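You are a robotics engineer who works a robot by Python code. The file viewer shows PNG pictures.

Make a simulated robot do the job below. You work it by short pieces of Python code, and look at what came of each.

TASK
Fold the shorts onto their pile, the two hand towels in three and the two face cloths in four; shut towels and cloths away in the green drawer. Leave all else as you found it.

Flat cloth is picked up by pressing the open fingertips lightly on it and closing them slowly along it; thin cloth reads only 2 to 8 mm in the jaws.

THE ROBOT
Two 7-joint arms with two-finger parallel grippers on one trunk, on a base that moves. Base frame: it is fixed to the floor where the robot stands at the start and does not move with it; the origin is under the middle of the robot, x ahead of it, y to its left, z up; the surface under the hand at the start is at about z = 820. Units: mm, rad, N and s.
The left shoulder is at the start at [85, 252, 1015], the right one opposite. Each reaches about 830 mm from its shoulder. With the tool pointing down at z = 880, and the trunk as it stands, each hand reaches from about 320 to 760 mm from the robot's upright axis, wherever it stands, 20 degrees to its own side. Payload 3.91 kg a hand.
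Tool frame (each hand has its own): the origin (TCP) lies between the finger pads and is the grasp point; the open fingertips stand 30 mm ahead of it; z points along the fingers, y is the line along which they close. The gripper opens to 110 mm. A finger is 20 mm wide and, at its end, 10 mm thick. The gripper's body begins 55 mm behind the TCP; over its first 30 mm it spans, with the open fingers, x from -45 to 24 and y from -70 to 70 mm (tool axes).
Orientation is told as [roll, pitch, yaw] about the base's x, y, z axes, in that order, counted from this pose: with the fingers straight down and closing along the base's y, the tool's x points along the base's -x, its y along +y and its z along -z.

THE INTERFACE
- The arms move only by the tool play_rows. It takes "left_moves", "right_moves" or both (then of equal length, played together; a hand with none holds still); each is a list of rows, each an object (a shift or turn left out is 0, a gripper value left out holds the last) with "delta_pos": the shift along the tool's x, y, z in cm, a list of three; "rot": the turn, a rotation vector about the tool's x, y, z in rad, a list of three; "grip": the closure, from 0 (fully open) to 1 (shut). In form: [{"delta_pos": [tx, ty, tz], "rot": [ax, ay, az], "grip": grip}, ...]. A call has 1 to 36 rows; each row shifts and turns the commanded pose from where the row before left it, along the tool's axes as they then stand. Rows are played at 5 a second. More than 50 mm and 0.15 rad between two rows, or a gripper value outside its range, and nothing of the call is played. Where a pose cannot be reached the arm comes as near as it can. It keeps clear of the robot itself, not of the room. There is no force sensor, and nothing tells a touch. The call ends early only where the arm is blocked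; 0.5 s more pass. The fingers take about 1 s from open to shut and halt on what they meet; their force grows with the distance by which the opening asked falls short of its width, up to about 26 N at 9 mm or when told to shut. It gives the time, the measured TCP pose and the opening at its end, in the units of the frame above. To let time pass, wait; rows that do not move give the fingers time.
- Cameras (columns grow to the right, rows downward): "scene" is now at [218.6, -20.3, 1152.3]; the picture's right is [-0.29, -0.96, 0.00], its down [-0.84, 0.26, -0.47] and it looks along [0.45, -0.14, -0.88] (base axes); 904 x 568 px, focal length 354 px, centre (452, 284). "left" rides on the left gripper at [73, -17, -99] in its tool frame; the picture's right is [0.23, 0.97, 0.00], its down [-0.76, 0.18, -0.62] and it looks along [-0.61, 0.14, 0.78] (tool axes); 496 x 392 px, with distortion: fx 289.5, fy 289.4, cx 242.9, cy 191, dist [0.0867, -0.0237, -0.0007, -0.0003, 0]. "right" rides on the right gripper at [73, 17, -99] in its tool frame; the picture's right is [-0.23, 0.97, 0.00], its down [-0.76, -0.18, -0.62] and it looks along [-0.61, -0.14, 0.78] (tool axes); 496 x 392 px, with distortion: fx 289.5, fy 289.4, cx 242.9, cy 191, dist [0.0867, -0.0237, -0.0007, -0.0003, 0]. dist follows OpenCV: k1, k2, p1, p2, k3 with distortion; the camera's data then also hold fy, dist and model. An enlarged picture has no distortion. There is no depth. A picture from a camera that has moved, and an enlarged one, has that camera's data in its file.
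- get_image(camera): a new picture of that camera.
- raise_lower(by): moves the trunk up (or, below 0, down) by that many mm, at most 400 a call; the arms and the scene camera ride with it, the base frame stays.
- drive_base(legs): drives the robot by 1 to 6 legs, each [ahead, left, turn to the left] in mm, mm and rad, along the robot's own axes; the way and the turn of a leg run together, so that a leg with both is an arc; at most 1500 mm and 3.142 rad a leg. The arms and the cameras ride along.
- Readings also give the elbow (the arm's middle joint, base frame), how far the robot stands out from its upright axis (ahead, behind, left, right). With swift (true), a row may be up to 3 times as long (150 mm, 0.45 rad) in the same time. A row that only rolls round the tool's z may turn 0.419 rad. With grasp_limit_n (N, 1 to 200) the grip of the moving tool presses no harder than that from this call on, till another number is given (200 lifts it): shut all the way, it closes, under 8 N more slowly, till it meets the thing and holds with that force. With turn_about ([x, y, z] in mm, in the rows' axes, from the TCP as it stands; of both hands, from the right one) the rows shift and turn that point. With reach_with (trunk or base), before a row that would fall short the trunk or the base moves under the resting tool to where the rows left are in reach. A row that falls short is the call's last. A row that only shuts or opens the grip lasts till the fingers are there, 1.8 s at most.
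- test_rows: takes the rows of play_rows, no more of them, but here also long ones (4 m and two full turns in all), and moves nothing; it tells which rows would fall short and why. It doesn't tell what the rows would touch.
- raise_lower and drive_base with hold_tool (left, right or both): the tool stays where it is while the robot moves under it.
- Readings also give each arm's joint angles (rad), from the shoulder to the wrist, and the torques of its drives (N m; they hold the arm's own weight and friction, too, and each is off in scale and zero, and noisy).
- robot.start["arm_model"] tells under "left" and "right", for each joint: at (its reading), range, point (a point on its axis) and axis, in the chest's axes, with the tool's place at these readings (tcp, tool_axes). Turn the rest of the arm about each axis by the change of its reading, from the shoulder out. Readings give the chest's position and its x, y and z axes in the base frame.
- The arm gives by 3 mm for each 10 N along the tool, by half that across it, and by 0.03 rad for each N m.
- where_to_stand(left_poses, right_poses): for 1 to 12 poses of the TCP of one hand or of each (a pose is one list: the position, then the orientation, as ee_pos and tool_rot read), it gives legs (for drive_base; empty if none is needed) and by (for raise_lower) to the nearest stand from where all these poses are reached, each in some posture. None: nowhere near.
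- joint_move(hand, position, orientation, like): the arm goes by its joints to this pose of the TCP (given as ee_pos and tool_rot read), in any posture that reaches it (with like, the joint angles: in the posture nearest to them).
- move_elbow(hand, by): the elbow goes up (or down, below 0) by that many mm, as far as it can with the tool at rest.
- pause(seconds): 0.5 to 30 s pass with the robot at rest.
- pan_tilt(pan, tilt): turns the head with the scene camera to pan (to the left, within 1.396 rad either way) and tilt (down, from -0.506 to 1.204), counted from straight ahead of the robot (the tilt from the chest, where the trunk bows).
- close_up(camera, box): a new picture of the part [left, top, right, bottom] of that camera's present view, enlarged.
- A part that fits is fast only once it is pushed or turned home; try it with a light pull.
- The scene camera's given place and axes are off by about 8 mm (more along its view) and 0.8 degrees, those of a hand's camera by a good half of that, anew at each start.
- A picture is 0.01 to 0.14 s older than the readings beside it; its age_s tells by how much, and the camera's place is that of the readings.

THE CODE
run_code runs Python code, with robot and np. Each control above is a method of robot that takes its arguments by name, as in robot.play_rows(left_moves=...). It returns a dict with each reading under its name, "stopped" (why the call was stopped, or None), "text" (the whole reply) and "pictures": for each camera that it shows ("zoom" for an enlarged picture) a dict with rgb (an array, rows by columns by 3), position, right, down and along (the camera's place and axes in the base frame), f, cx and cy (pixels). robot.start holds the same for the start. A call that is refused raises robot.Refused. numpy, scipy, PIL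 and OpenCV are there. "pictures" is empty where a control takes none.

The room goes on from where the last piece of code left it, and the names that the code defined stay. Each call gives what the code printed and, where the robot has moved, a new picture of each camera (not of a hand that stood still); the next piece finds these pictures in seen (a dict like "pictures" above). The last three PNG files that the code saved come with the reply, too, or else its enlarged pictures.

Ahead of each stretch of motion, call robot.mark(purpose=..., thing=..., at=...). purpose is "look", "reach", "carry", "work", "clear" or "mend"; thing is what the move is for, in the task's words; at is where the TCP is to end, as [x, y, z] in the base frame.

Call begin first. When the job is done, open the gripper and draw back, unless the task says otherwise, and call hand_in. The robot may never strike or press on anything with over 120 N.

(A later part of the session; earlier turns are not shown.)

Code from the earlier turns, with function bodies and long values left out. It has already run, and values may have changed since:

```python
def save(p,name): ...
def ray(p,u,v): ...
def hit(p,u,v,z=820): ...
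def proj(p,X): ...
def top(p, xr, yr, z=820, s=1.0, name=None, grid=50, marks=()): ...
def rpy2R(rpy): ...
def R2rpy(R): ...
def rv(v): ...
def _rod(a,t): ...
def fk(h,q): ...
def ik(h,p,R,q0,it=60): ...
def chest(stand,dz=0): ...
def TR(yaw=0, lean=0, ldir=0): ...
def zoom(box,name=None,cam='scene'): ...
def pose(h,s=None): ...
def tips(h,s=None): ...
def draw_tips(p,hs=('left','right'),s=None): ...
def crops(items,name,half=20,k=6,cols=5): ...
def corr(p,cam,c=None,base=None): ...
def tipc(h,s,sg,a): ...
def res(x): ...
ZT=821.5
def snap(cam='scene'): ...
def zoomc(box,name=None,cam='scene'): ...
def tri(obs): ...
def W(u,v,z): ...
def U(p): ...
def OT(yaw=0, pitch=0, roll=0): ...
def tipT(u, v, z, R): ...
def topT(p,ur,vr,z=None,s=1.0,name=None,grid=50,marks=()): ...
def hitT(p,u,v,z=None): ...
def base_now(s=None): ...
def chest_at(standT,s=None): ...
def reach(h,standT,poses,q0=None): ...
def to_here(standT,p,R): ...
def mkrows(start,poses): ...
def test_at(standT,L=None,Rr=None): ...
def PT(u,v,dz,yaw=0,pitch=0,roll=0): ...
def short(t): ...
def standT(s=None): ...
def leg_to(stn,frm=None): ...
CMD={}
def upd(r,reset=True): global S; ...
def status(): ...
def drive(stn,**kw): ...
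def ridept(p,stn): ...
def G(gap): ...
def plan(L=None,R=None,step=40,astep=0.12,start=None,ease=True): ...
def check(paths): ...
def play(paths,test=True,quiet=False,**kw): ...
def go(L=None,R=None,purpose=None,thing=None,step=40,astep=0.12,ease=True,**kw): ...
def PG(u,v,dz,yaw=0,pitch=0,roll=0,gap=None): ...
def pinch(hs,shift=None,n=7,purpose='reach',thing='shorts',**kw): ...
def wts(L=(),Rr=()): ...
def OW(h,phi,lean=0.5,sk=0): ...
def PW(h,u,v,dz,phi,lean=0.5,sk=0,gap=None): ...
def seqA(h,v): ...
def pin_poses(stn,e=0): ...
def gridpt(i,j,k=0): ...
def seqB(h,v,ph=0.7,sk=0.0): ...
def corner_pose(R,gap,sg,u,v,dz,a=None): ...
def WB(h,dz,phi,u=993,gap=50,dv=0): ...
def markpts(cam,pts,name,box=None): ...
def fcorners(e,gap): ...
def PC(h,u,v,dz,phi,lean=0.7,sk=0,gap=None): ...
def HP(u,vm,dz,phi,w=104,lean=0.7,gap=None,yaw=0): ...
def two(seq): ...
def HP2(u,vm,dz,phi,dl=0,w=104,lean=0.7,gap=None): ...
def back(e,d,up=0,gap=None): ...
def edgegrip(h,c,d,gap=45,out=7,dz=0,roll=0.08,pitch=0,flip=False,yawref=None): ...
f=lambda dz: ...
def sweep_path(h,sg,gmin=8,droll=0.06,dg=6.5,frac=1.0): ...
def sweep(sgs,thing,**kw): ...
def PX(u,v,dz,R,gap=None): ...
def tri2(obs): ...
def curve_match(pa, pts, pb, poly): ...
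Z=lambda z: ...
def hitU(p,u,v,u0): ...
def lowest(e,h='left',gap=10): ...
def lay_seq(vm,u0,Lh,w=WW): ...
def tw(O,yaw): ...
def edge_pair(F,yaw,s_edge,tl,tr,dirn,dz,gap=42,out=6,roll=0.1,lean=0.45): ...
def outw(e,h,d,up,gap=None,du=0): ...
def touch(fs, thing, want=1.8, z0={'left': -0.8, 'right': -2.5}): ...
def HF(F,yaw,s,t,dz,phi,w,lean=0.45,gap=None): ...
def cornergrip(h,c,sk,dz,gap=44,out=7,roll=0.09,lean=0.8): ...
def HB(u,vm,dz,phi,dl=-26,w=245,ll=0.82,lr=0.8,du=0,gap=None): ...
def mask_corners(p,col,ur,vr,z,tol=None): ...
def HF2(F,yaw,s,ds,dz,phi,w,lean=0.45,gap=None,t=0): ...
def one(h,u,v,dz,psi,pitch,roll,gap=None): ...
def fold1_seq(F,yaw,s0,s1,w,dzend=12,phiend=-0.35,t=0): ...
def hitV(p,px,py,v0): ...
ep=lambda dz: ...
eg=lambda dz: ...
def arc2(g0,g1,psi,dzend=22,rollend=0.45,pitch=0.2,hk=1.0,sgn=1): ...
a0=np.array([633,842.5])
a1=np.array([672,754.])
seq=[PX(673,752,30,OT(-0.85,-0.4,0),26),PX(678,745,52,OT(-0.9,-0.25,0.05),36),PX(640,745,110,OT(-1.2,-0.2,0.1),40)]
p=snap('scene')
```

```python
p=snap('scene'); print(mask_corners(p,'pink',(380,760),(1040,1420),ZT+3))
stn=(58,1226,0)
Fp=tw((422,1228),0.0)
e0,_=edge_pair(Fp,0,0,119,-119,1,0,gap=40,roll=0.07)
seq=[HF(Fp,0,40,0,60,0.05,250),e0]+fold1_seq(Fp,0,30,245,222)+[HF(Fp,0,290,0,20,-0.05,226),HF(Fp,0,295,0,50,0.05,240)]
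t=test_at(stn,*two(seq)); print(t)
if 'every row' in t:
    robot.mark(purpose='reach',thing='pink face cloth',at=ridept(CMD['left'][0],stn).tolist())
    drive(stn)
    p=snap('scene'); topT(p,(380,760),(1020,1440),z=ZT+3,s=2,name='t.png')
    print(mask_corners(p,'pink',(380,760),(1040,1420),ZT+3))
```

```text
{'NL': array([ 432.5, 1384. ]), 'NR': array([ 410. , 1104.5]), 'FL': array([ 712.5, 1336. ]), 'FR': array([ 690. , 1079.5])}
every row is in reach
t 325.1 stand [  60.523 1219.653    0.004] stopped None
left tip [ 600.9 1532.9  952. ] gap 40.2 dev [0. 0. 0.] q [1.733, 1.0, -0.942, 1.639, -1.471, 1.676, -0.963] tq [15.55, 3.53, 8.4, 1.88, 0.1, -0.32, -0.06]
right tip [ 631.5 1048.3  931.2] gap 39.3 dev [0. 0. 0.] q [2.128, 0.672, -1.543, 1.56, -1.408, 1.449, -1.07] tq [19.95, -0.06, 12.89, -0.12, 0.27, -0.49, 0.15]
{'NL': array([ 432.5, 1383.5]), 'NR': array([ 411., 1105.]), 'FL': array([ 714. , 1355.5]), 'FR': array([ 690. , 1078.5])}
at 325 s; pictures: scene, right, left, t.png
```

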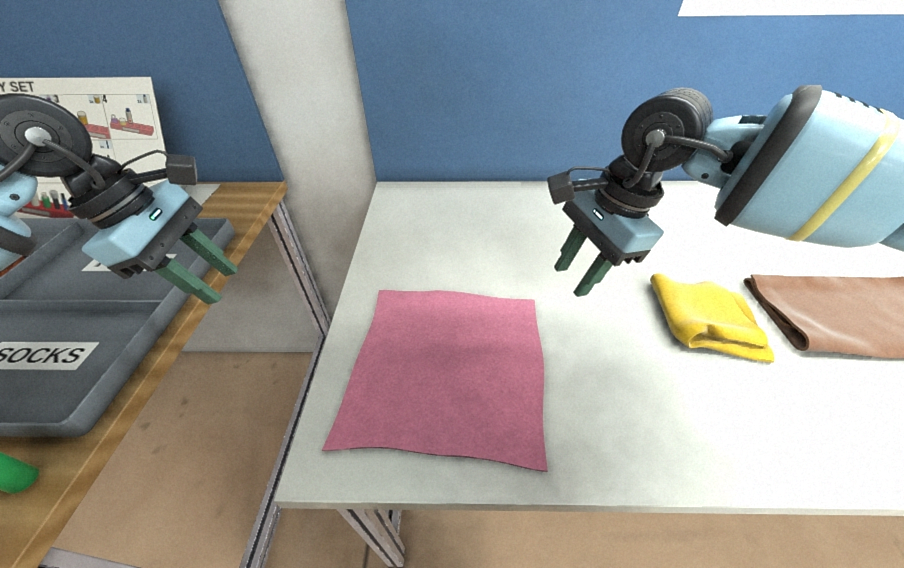

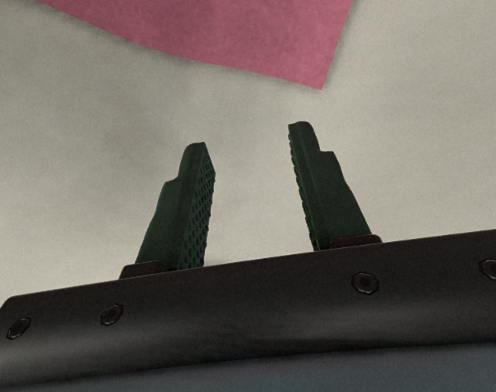

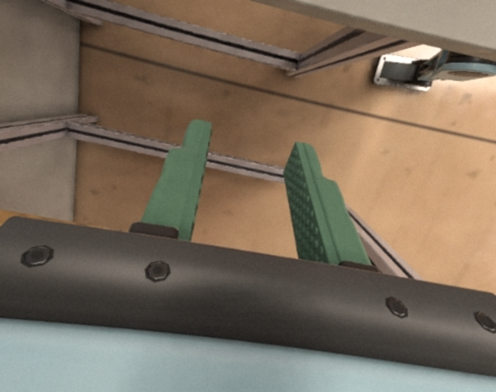

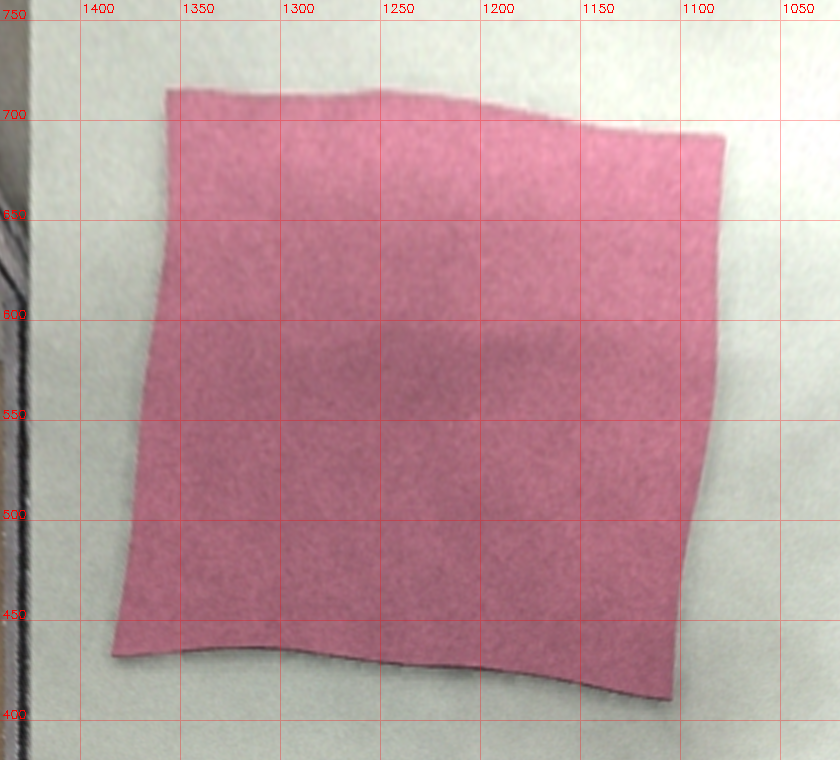

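```python
yaw=-0.088; F=tw((423.5,1244.3),yaw)
ep=lambda dz:edge_pair(F,yaw,0,119,-119,1,dz,gap=38,out=5,roll=0.08)
e,sgs=ep(22)
mid=HF(F,yaw,70,0,75,0.05,330,0.42,38)
go(*two([mid,e]),purpose='reach',thing='pink face cloth',step=[45,25])
e0,_=ep(0)
for h,q in zip(('left','right'),e0): markpts(h,fcorners(q,38),h+'.png',box=[110,40,400,270])
print(sgs)
```

```text
t 327.3 stand [  60.535 1219.853    0.004] stopped None
left tip [ 446.4 1352.4  849.6] gap 38.4 dev [-0.3 -0.3  0.2] q [1.436, 0.953, -1.072, 2.309, -1.749, 1.332, -0.447] tq [11.81, 4.13, 7.31, 2.57, 0.07, -0.53, -0.11]
right tip [ 426.9 1133.9  849. ] gap 39.3 dev [-0.4  0.4 -0.3] q [1.908, 0.853, -1.639, 2.402, -1.906, 1.082, 0.091] tq [13.85, 1.0, 10.81, 2.41, 0.02, -0.88, 0.14]
{'left': 1, 'right': -1}
at 327 s; pictures: scene, right, left, left.png, right.png
```

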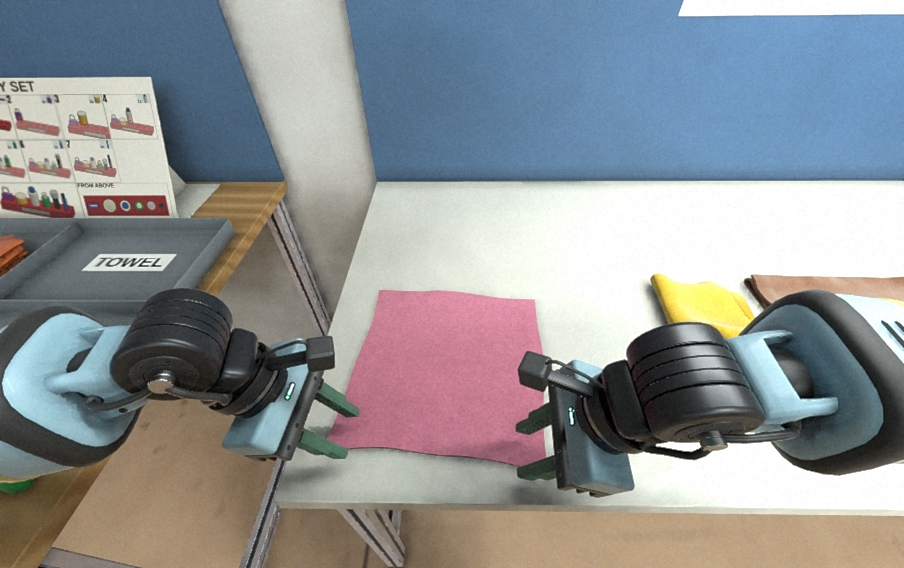

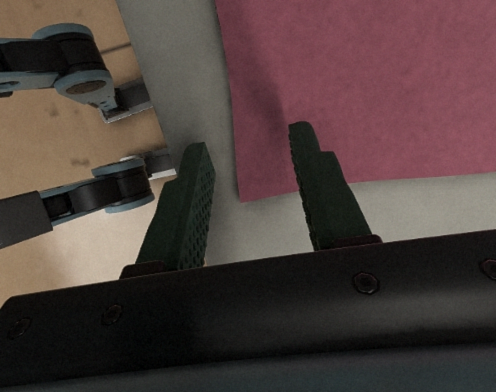

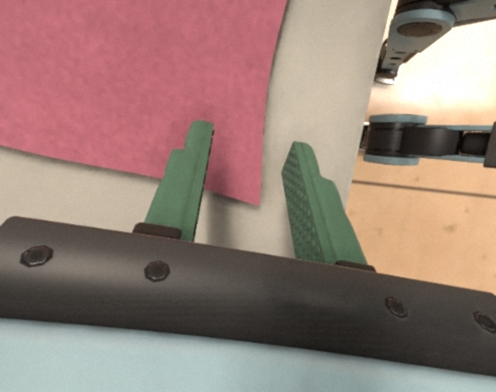

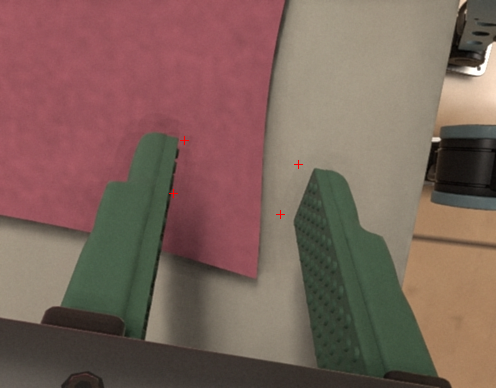

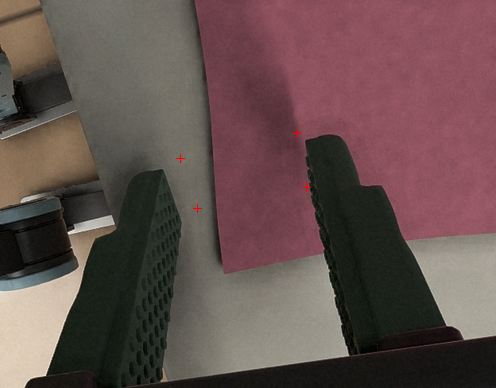

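```python
ep=lambda dz:edge_pair(F,yaw,0.5,119,-119,1,dz,gap=38,out=5,roll=0.08)[0]
touch({'left':lambda dz:ep(dz)[0],'right':lambda dz:ep(dz)[1]},'pink face cloth',z0={'left':-2.3,'right':-3})
sweep(sgs,'pink face cloth',dg=8)
p=snap('scene'); topT(p,(380,760),(1020,1440),z=ZT+3,s=2,name='t.png')
print(mask_corners(p,'pink',(380,760),(1040,1420),ZT+3))
tips=[(U(e[0]+e[1]@np.array([0,0,30]))) for e in CMD.values()]; print(np.round(tips,1))
```

```text
give {'left': np.float64(1.5188607069245563), 'right': np.float64(1.51886070692467)}
{'left': -2.3, 'right': -3}
t 330.8 stand [  60.535 1219.853    0.004] stopped None
left tip [ 461.5 1350.6  828.1] gap 4.5 dev [-0.4 -0.4  2. ] q [1.382, 0.949, -1.089, 2.278, -1.85, 1.262, -0.494] tq [9.63, 5.69, 6.23, 1.98, -0.25, 0.13, -0.1]
right tip [ 442.6 1133.4  827.8] gap 3.9 dev [-0.1  1.1  2.5] q [1.85, 0.848, -1.66, 2.37, -2.042, 1.058, 0.075] tq [12.88, 1.58, 8.24, 2.39, 0.26, 0.46, 0.3]
{'NL': array([ 454., 1339.]), 'NR': array([ 476., 1102.]), 'FL': array([ 706.5, 1354. ]), 'FR': array([ 680., 1079.])}
[[ 461.9 1351.3  826. ]
 [ 442.5 1132.2  825.3]]
at 331 s; pictures: scene, right, left, t.png
```

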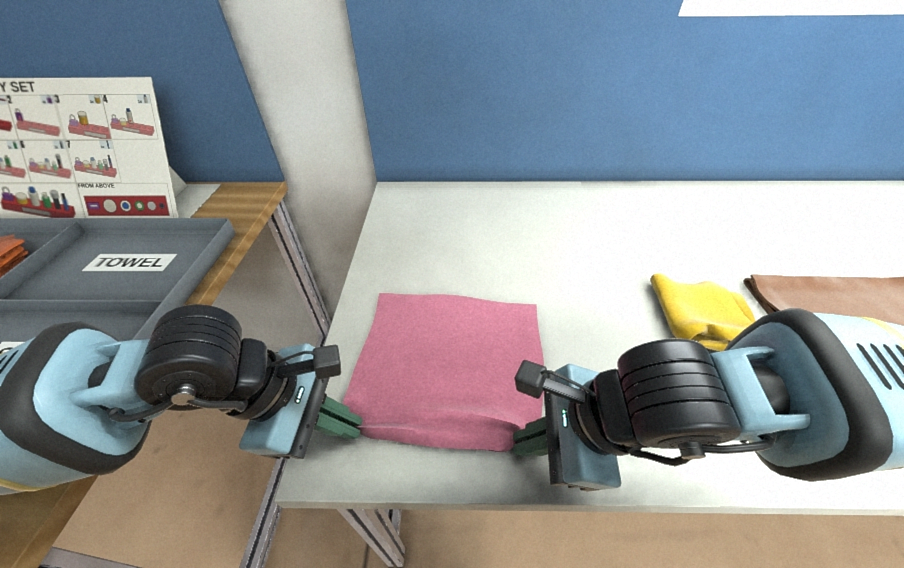

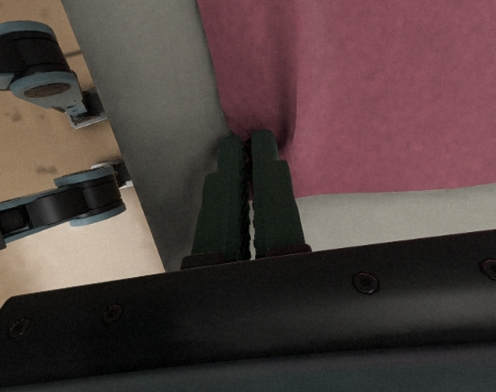

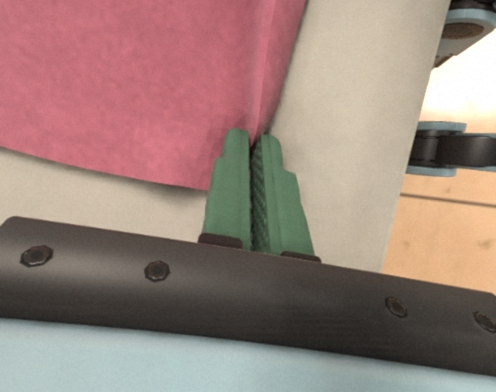

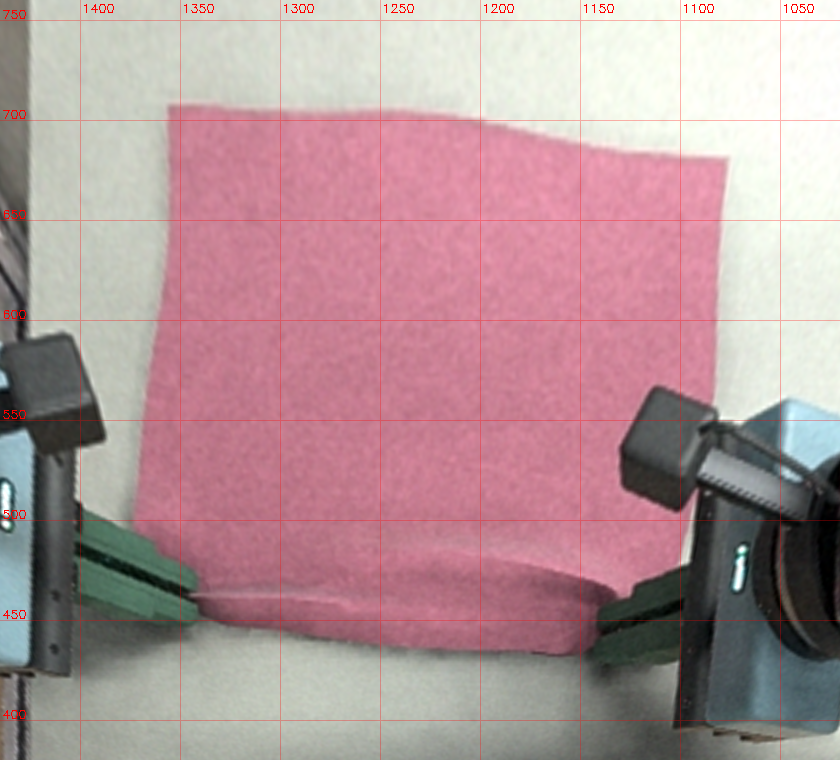

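```python
zoom([440,395,570,477],'z.png'); zoom([170,50,350,192],'right.png','right')
```

```text
at 331 s; pictures: z.png, right.png
```

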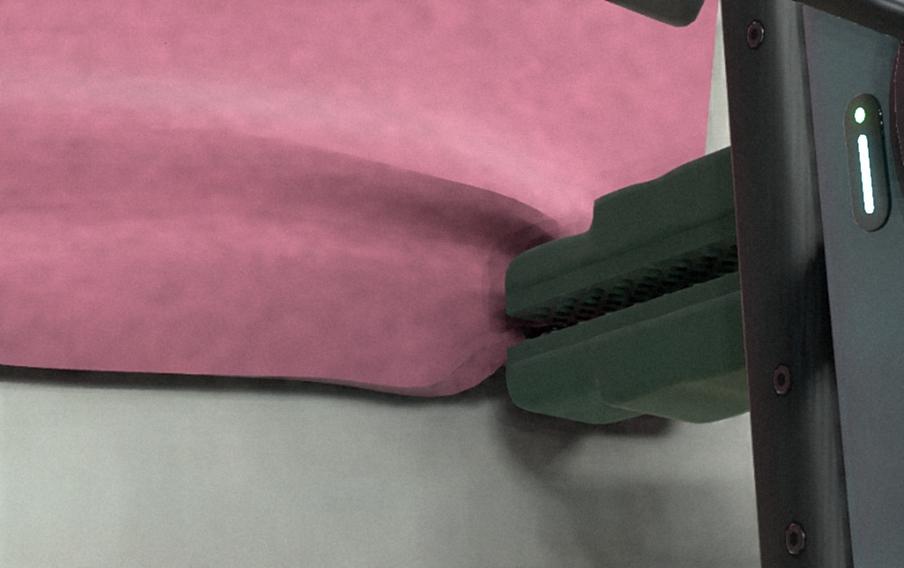

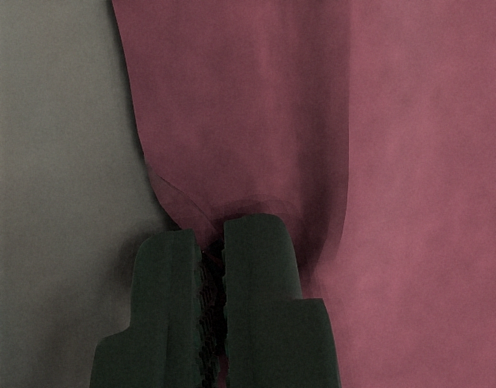

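```python
seq=fold1_seq(F,yaw,29,238,221,dzend=15,phiend=-0.3,t=0)
go(*two(seq[:3]),purpose='work',thing='pink face cloth',step=[20,28,30])
zoom([320,250,600,426],'z.png')
```

```text
t 332.7 stand [  60.535 1219.853    0.004] stopped None
left tip [ 557.4 1342.9  909.6] gap 4.2 dev [-0.5 -0.4  0.3] q [1.684, 0.653, -1.035, 1.693, -1.435, 1.637, -0.63] tq [16.35, 3.3, 8.12, 2.29, -0.12, 0.0, -0.02]
right tip [ 538.3 1123.9  910.1] gap 3.9 dev [-0.1  0.7  0.8] q [2.002, 0.731, -1.492, 1.84, -1.293, 1.257, -0.389] tq [18.34, 1.07, 12.14, 0.15, 0.09, -0.09, 0.23]
at 333 s; pictures: scene, right, left, z.png
```

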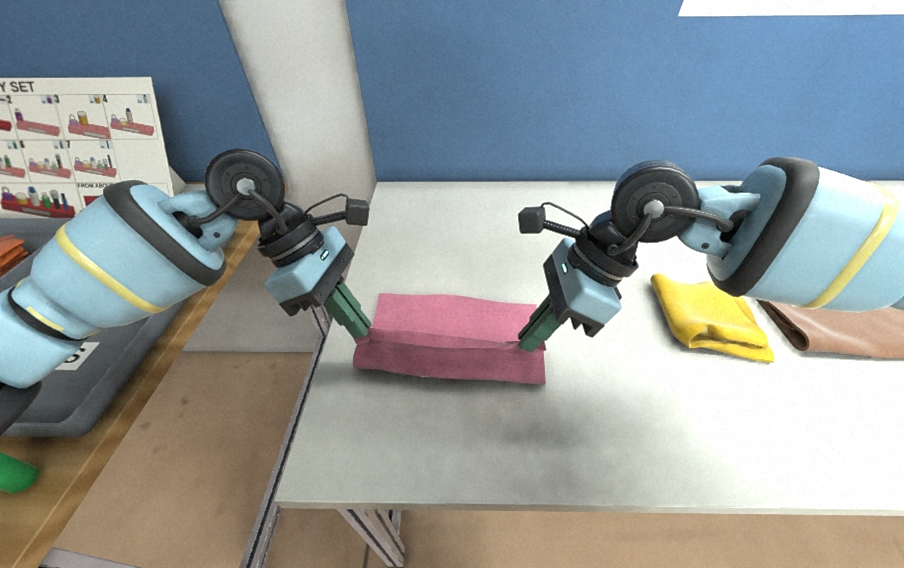

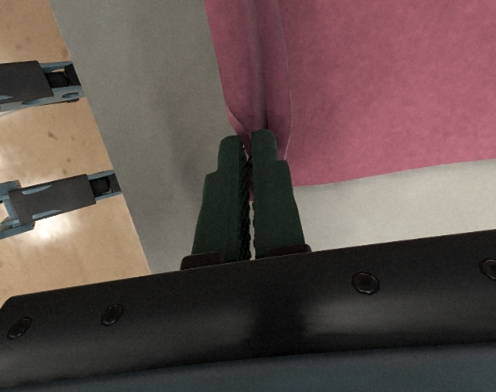

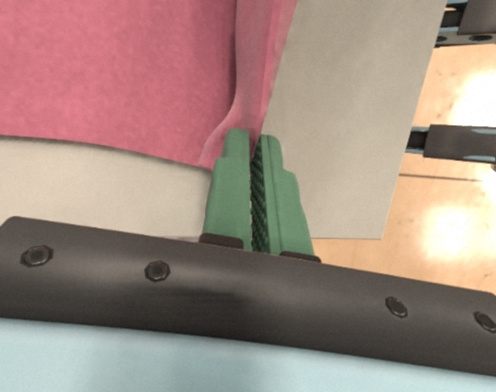

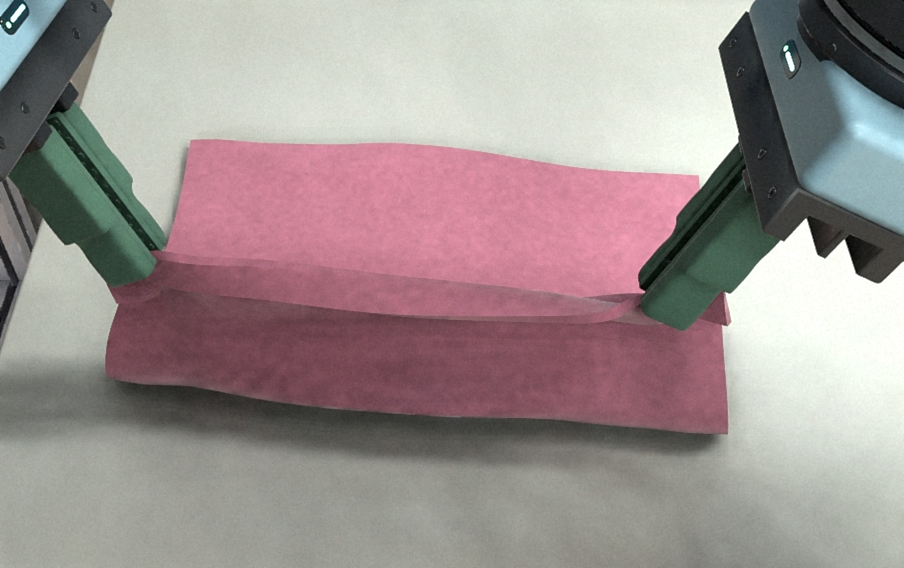

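```python
seq=[HF2(F,yaw,180,-6,72,-0.28,221,t=-2),HF2(F,yaw,220,-11,43,-0.3,221,t=-3),HF2(F,yaw,244,-14,17,-0.3,221,t=-3)]
go(*two(seq),purpose='work',thing='pink face cloth',step=[28,22,14])
p=snap('scene'); topT(p,(480,760),(1020,1440),z=ZT+8,s=2,name='t.png')
zoom([330,255,590,410],'z.png')
```

```text
t 335.2 stand [  60.535 1219.853    0.004] stopped None
left tip [ 668.9 1330.2  839.3] gap 4.2 dev [-0.2 -0.2  0.8] q [1.777, 0.279, -1.129, 0.82, -1.489, 1.698, -1.075] tq [20.04, 2.67, 4.78, 2.91, -0.12, -0.05, 0.0]
right tip [ 663.8 1109.8  838.6] gap 3.9 dev [0.2 0.6 0.1] q [1.906, 0.407, -1.504, 1.005, -1.166, 1.426, -0.881] tq [23.11, 0.6, 10.35, 0.76, 0.33, 0.11, 0.23]
at 335 s; pictures: scene, right, left, t.png, z.png
```

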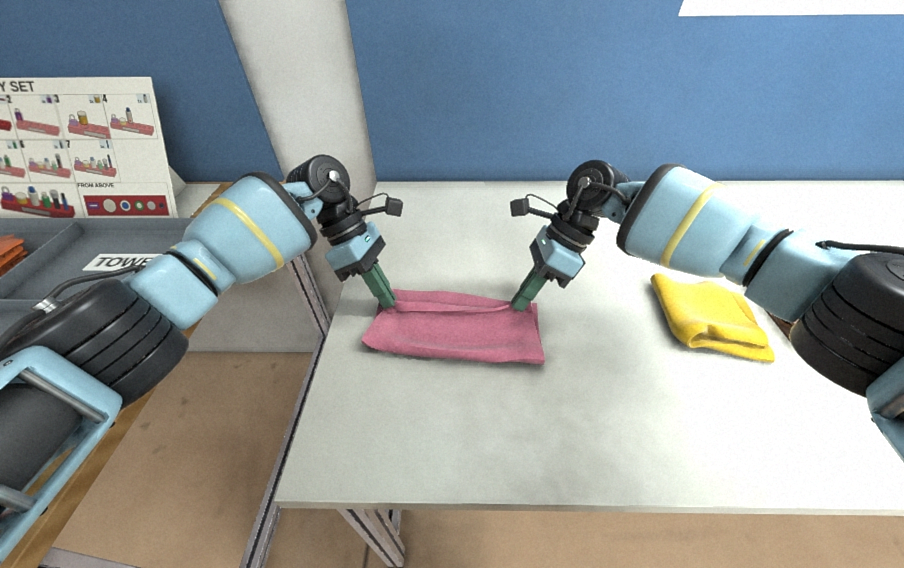

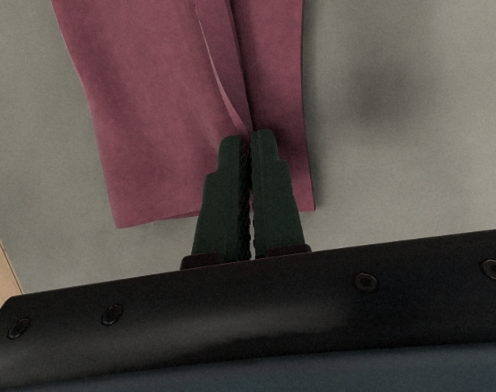

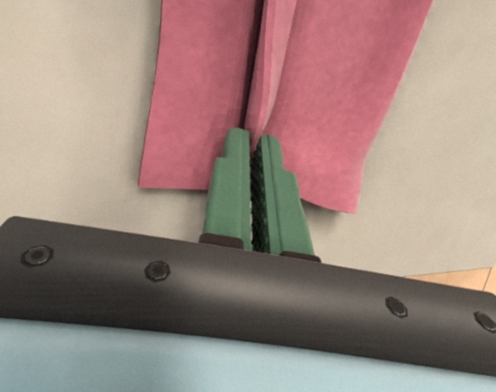

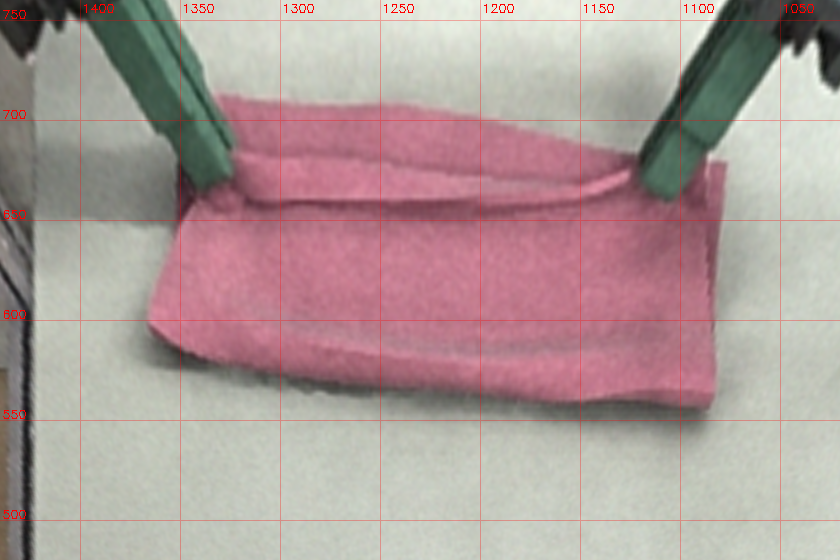

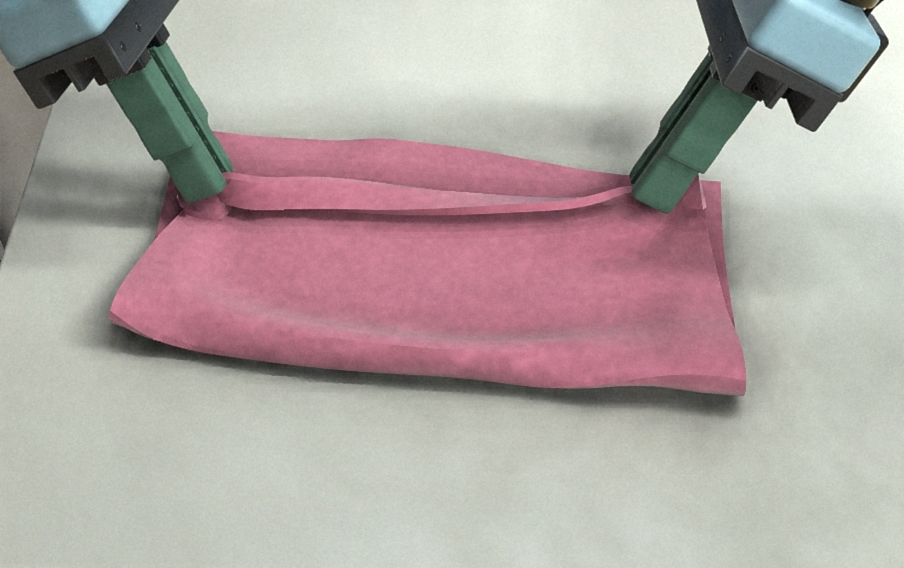

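```python
s=244
seq=[HF2(F,yaw,s+11,-12,19,-0.15,223,0.45,28,t=-3),HF2(F,yaw,s+32,-8,24,0.0,226,0.45,38,t=-3),HF2(F,yaw,s+38,-6,48,0.1,240,0.45,42,t=-3),HF(F,yaw,s+5,-3,100,0.1,300,0.42,44)]
print(check(plan(*two(seq),step=[7,11,22,35])))
go(*two(seq),purpose='clear',thing='pink face cloth',step=[7,11,22,35])
p=snap('scene'); topT(p,(480,760),(1020,1440),z=ZT+6,s=2,name='t.png')
zoom([330,255,590,410],'z.png')
```

```text
every row is in reach
t 337.5 stand [  60.535 1219.853    0.004] stopped None
left tip [ 683.7 1369.3  921.9] gap 43.2 dev [-0.8  0.4  0.4] q [1.808, 0.56, -1.075, 1.337, -1.593, 1.527, -0.97] tq [18.69, 1.84, 8.59, 2.25, 0.19, -0.47, -0.11]
right tip [ 658.3 1070.8  921.7] gap 43.8 dev [0.3 0.7 0.1] q [2.063, 0.703, -1.522, 1.55, -1.396, 1.216, -0.689] tq [20.18, 0.53, 12.59, 0.47, 0.36, -0.61, 0.13]
at 338 s; pictures: scene, right, left, t.png, z.png
```

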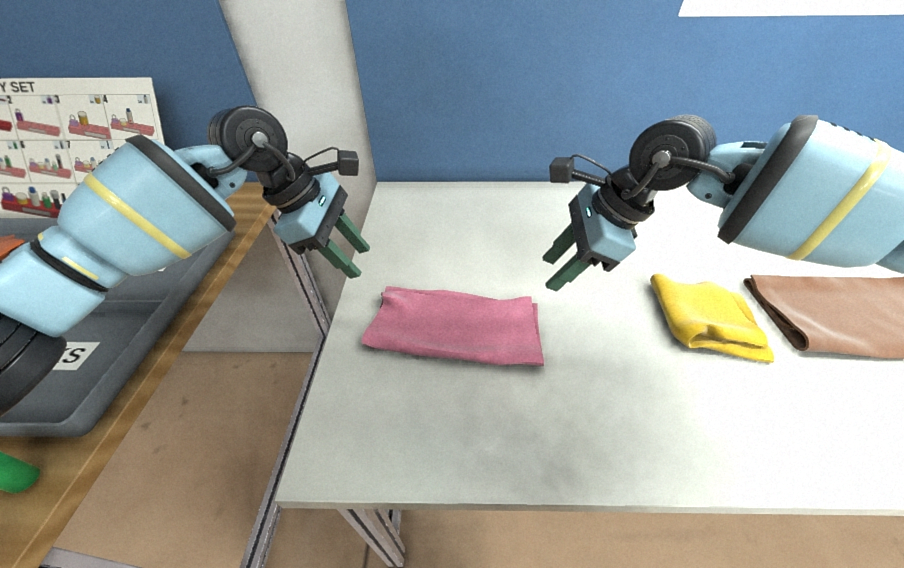

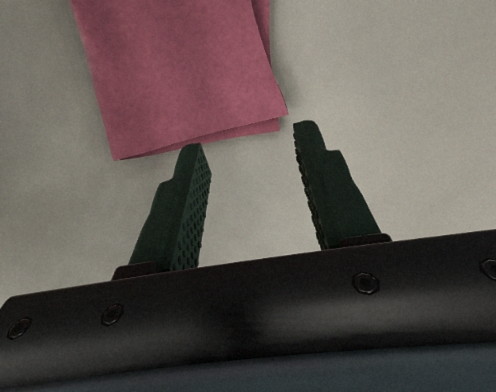

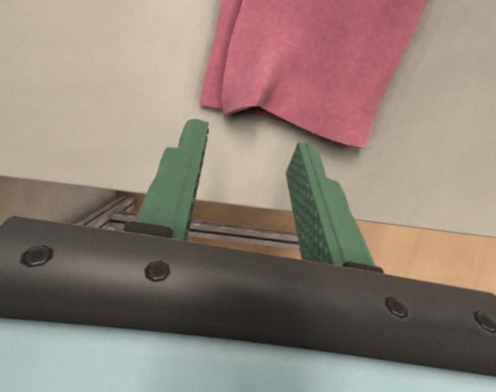

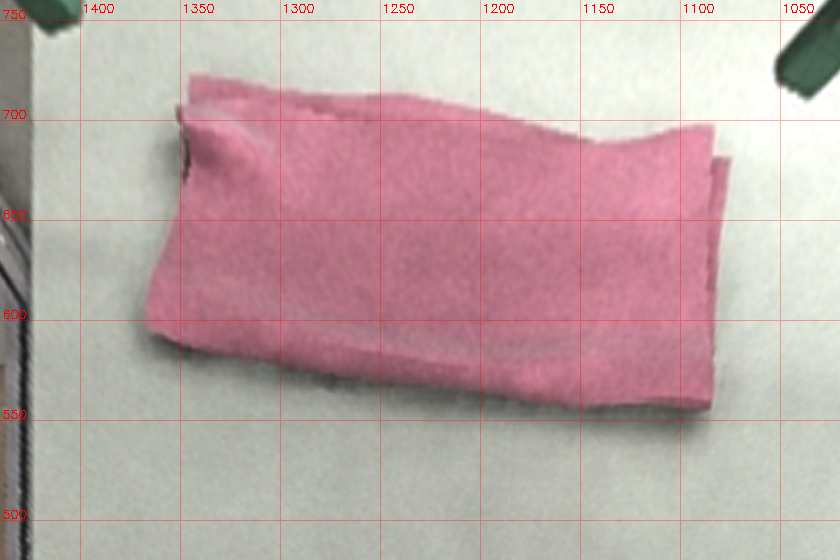

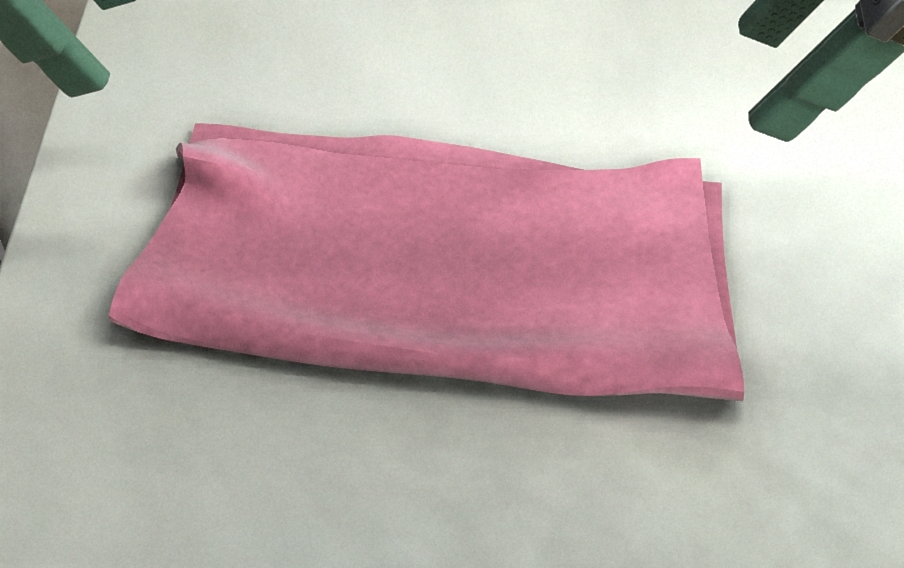

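```python
PSI=-0.13; cm=np.array([628,1219.5])
mp=lambda dz,gap=52:PX(cm[0],cm[1],dz,OT(PSI,0.0,0),gap)
Lp=PC('left',560,1500,140,0.15,0.3,0,44)
L=[PC('left',630,1440,125,0.1,0.36,0,44),Lp]; R=[PX(645,1170,90,OT(-0.75,-0.1,0.1),48),mp(32)]
print(check(plan(L,R+[mp(2)])))
go(L,R,purpose='reach',thing='pink face cloth',step=[45,30],astep=0.14)
markpts('right',fcorners(mp(6),52),'right.png')
```

```text
every row is in reach
t 340.5 stand [  60.535 1219.853    0.004] stopped None
left tip [ 560.1 1500.1  961.8] gap 43.2 dev [-0.1  0.1  0.3] q [1.766, 1.093, -0.997, 1.941, -1.501, 1.576, -0.771] tq [13.78, 2.86, 8.35, 0.74, 0.04, -0.3, -0.12]
right tip [ 628.1 1220.1  853.4] gap 50.7 dev [ 0.2  0.6 -0.1] q [2.068, 0.106, -1.677, 1.218, -1.539, 1.468, -1.906] tq [22.24, 0.2, 11.59, -0.01, 0.09, -0.28, 0.26]
at 341 s; pictures: scene, right, left, right.png
```

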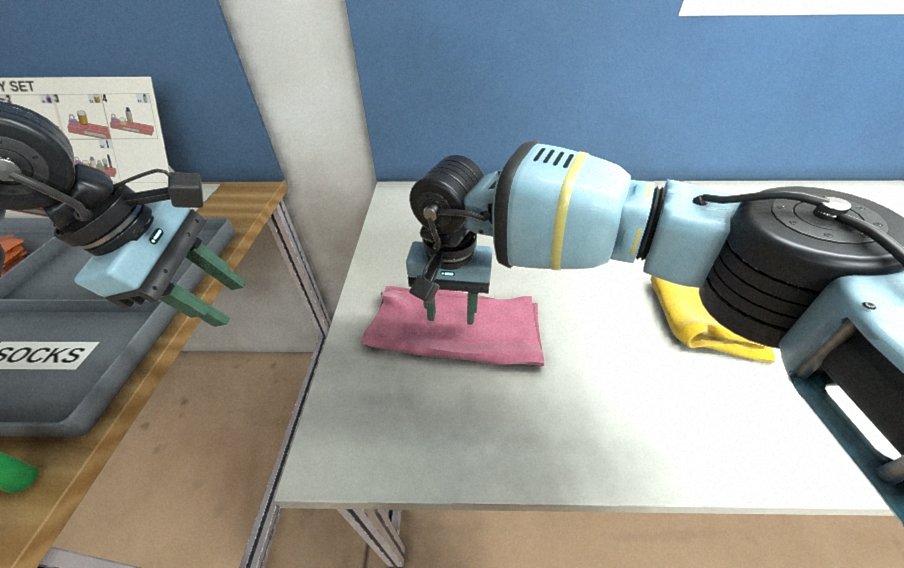

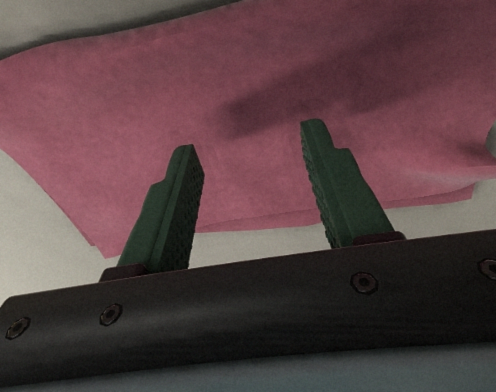

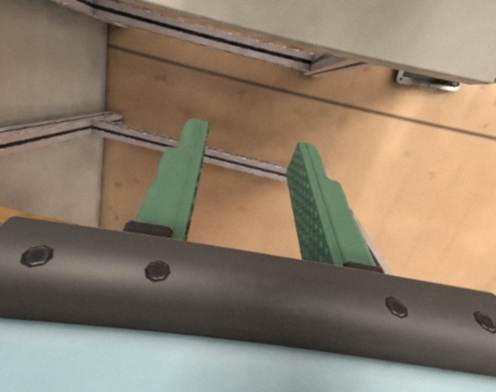

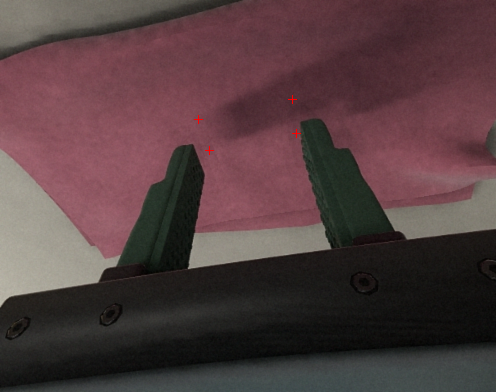

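```python
go(R=[mp(12),mp(2)],purpose='reach',thing='pink face cloth',step=[11,5],quiet=True)
dev=(pose('right')[0]-CMD['right'][0])[2]; print('give',dev)
if dev<0.8:
    go(R=[mp(0)],step=4,ease=False,quiet=True); print('give',(pose('right')[0]-CMD['right'][0])[2])
pinch(['right'],n=8,thing='pink face cloth')
zoom([330,255,590,410],'z.png')
```

```text
give 3.2000000000000455
t 349.5 stand [  60.535 1219.853    0.004] stopped None
left tip [ 559.8 1499.9  961.9] gap 43.2 dev [-0.3 -0.2  0.4] q [1.765, 1.091, -0.997, 1.939, -1.499, 1.578, -0.773] tq [13.27, 3.5, 8.31, 1.29, 0.02, -0.46, -0.12]
right tip [ 628.1 1220.1  826.9] gap 8.1 dev [0.  0.6 3.4] q [2.028, 0.101, -1.698, 1.204, -1.571, 1.428, -1.906] tq [19.09, -0.32, 9.07, 0.3, 0.07, -0.31, 0.21]
at 350 s; pictures: scene, right, z.png
```

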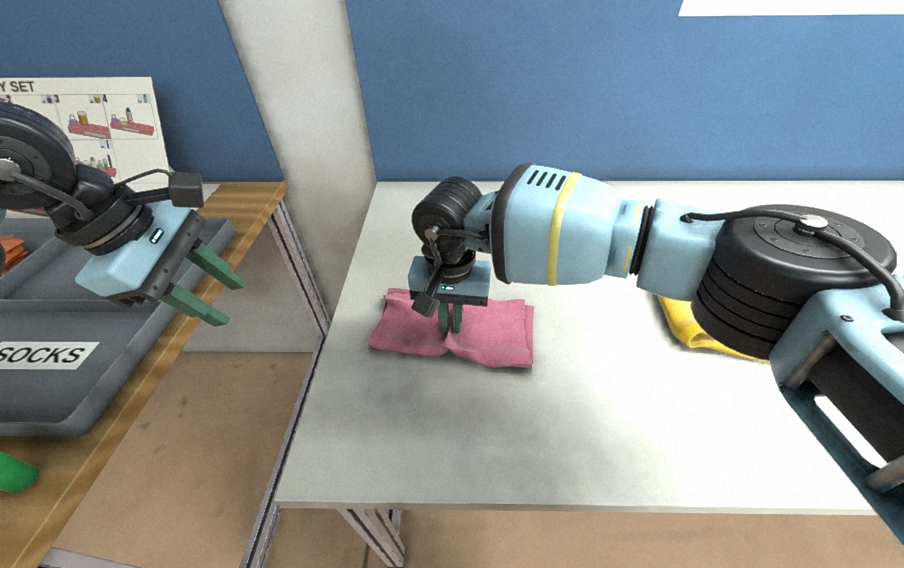

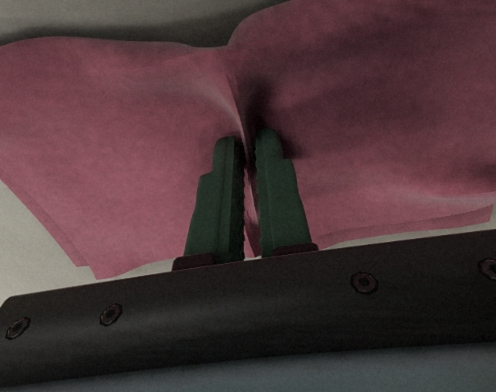

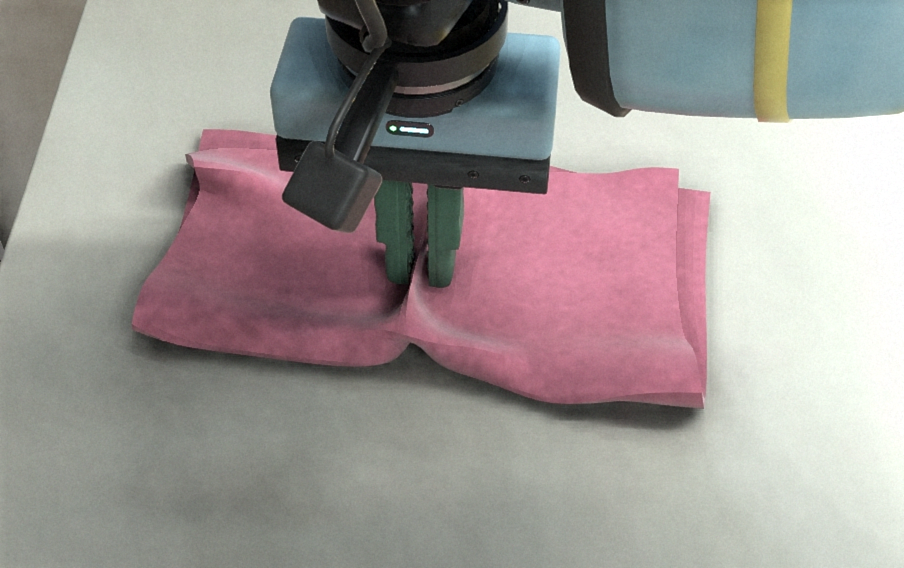

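```python
R=[PX(626,1219,60,OT(PSI,0,0)),PX(615,1205,140,OT(PSI,0,0)),PX(590,1160,190,OT(PSI-0.1,0,0))]
go(R=R,purpose='work',thing='pink face cloth',step=[22,28,30])
zoom([400,220,620,380],'z.png'); save(snap('left'),'left.png')
```

```text
t 351.8 stand [  60.535 1219.853    0.004] stopped None
left tip [ 559.5 1500.2  961.7] gap 43.2 dev [-0.6  0.1  0.2] q [1.765, 1.094, -0.997, 1.943, -1.499, 1.578, -0.771] tq [12.87, 2.75, 7.76, 1.02, -0.19, -0.49, -0.11]
right tip [ 590.  1160.8 1012.3] gap 4.5 dev [-0.   0.7  0.8] q [2.318, 0.318, -1.543, 1.484, -1.351, 1.689, -1.731] tq [21.2, 0.19, 12.05, -1.84, 0.02, -0.28, 0.29]
at 353 s; pictures: scene, right, z.png, left.png
```

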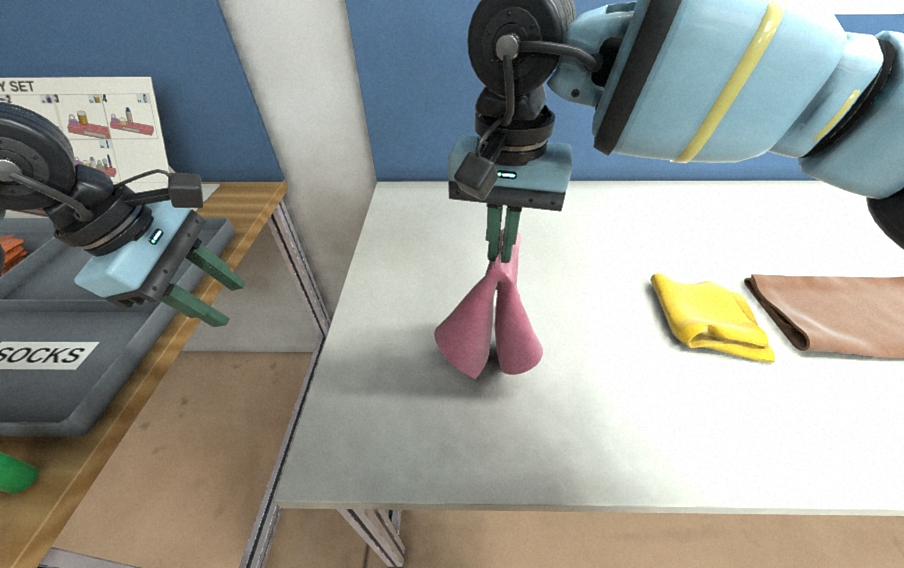

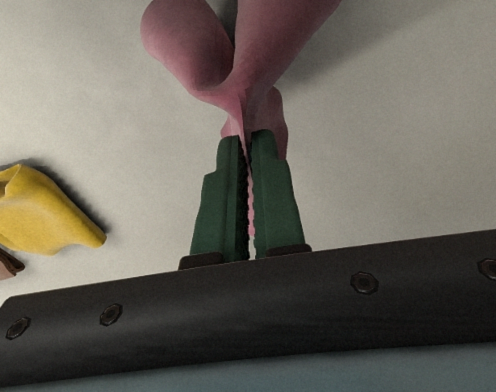

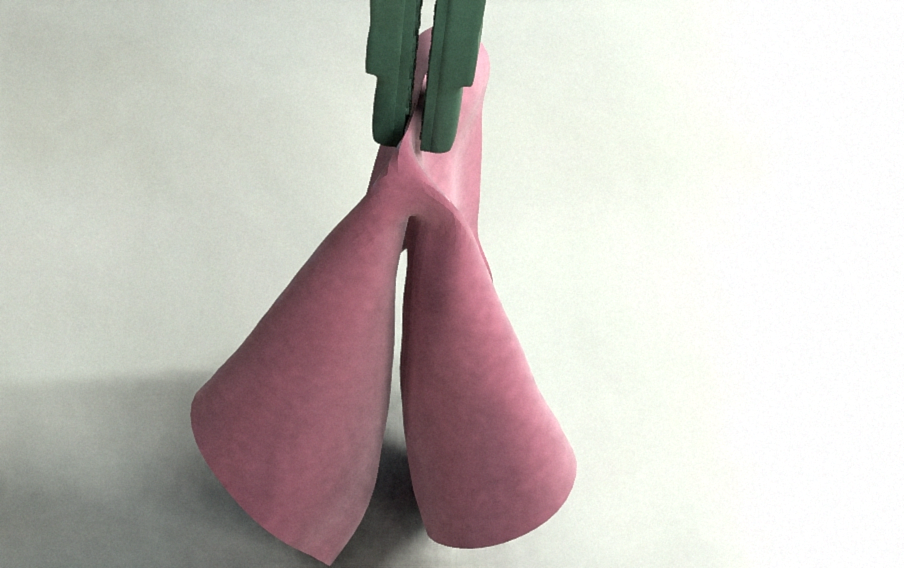

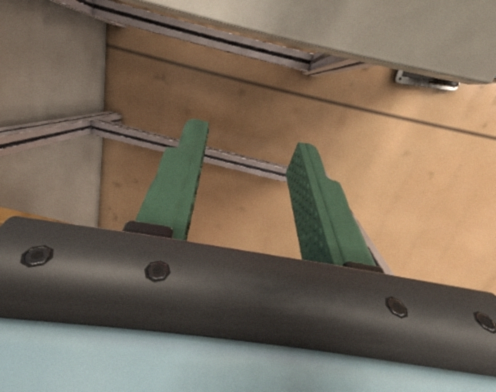

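```python
zs=zoomc([410,290,570,400],'z.png'); zr=zoomc([110,0,380,213],'right.png','right')
print(hitT(snap('scene'),475,378,ZT), U(np.array(zs['position'])))
```

```text
[ 536.935 1187.381  821.5  ] [ 264.539 1212.949 1286.772]
at 354 s; pictures: z.png, right.png
```

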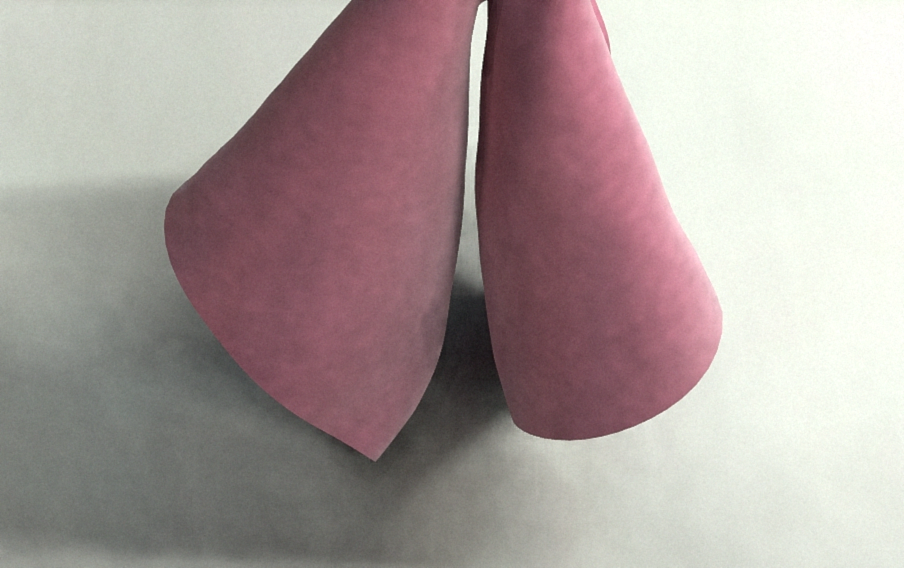

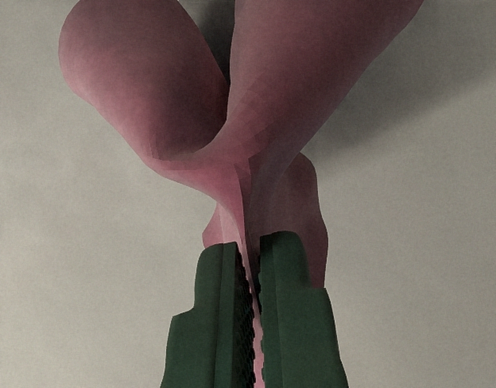

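```python
R=[PX(540,1175,232,OT(-0.1,0,0)),PX(490,1185,228,OT(0,0,0)),PX(510,1190,200,OT(0,0.05,0)),PX(580,1200,168,OT(0,0.05,0)),PX(650,1208,112,OT(0,0.0,0)),PX(692,1212,60,OT(0,0.0,0))]
print(check(plan(None,R)))
go(R=R[:2],purpose='mend',thing='pink face cloth',step=[30,25])
zoom([380,220,640,480],'z.png')
```

```text
every row is in reach
t 355.8 stand [  60.535 1219.853    0.004] stopped None
left tip [ 559.2 1500.   961.2] gap 43.2 dev [-0.9 -0.1 -0.3] q [1.765, 1.094, -0.997, 1.943, -1.499, 1.578, -0.771] tq [13.62, 3.03, 8.27, 1.47, -0.03, -0.42, -0.01]
right tip [ 489.6 1185.1 1049.5] gap 4.5 dev [-0.4  0.3  0. ] q [2.379, 0.325, -1.435, 1.78, -1.239, 1.737, -1.637] tq [17.83, 0.86, 11.91, -2.92, 0.22, -0.09, 0.13]
at 357 s; pictures: scene, right, z.png
```

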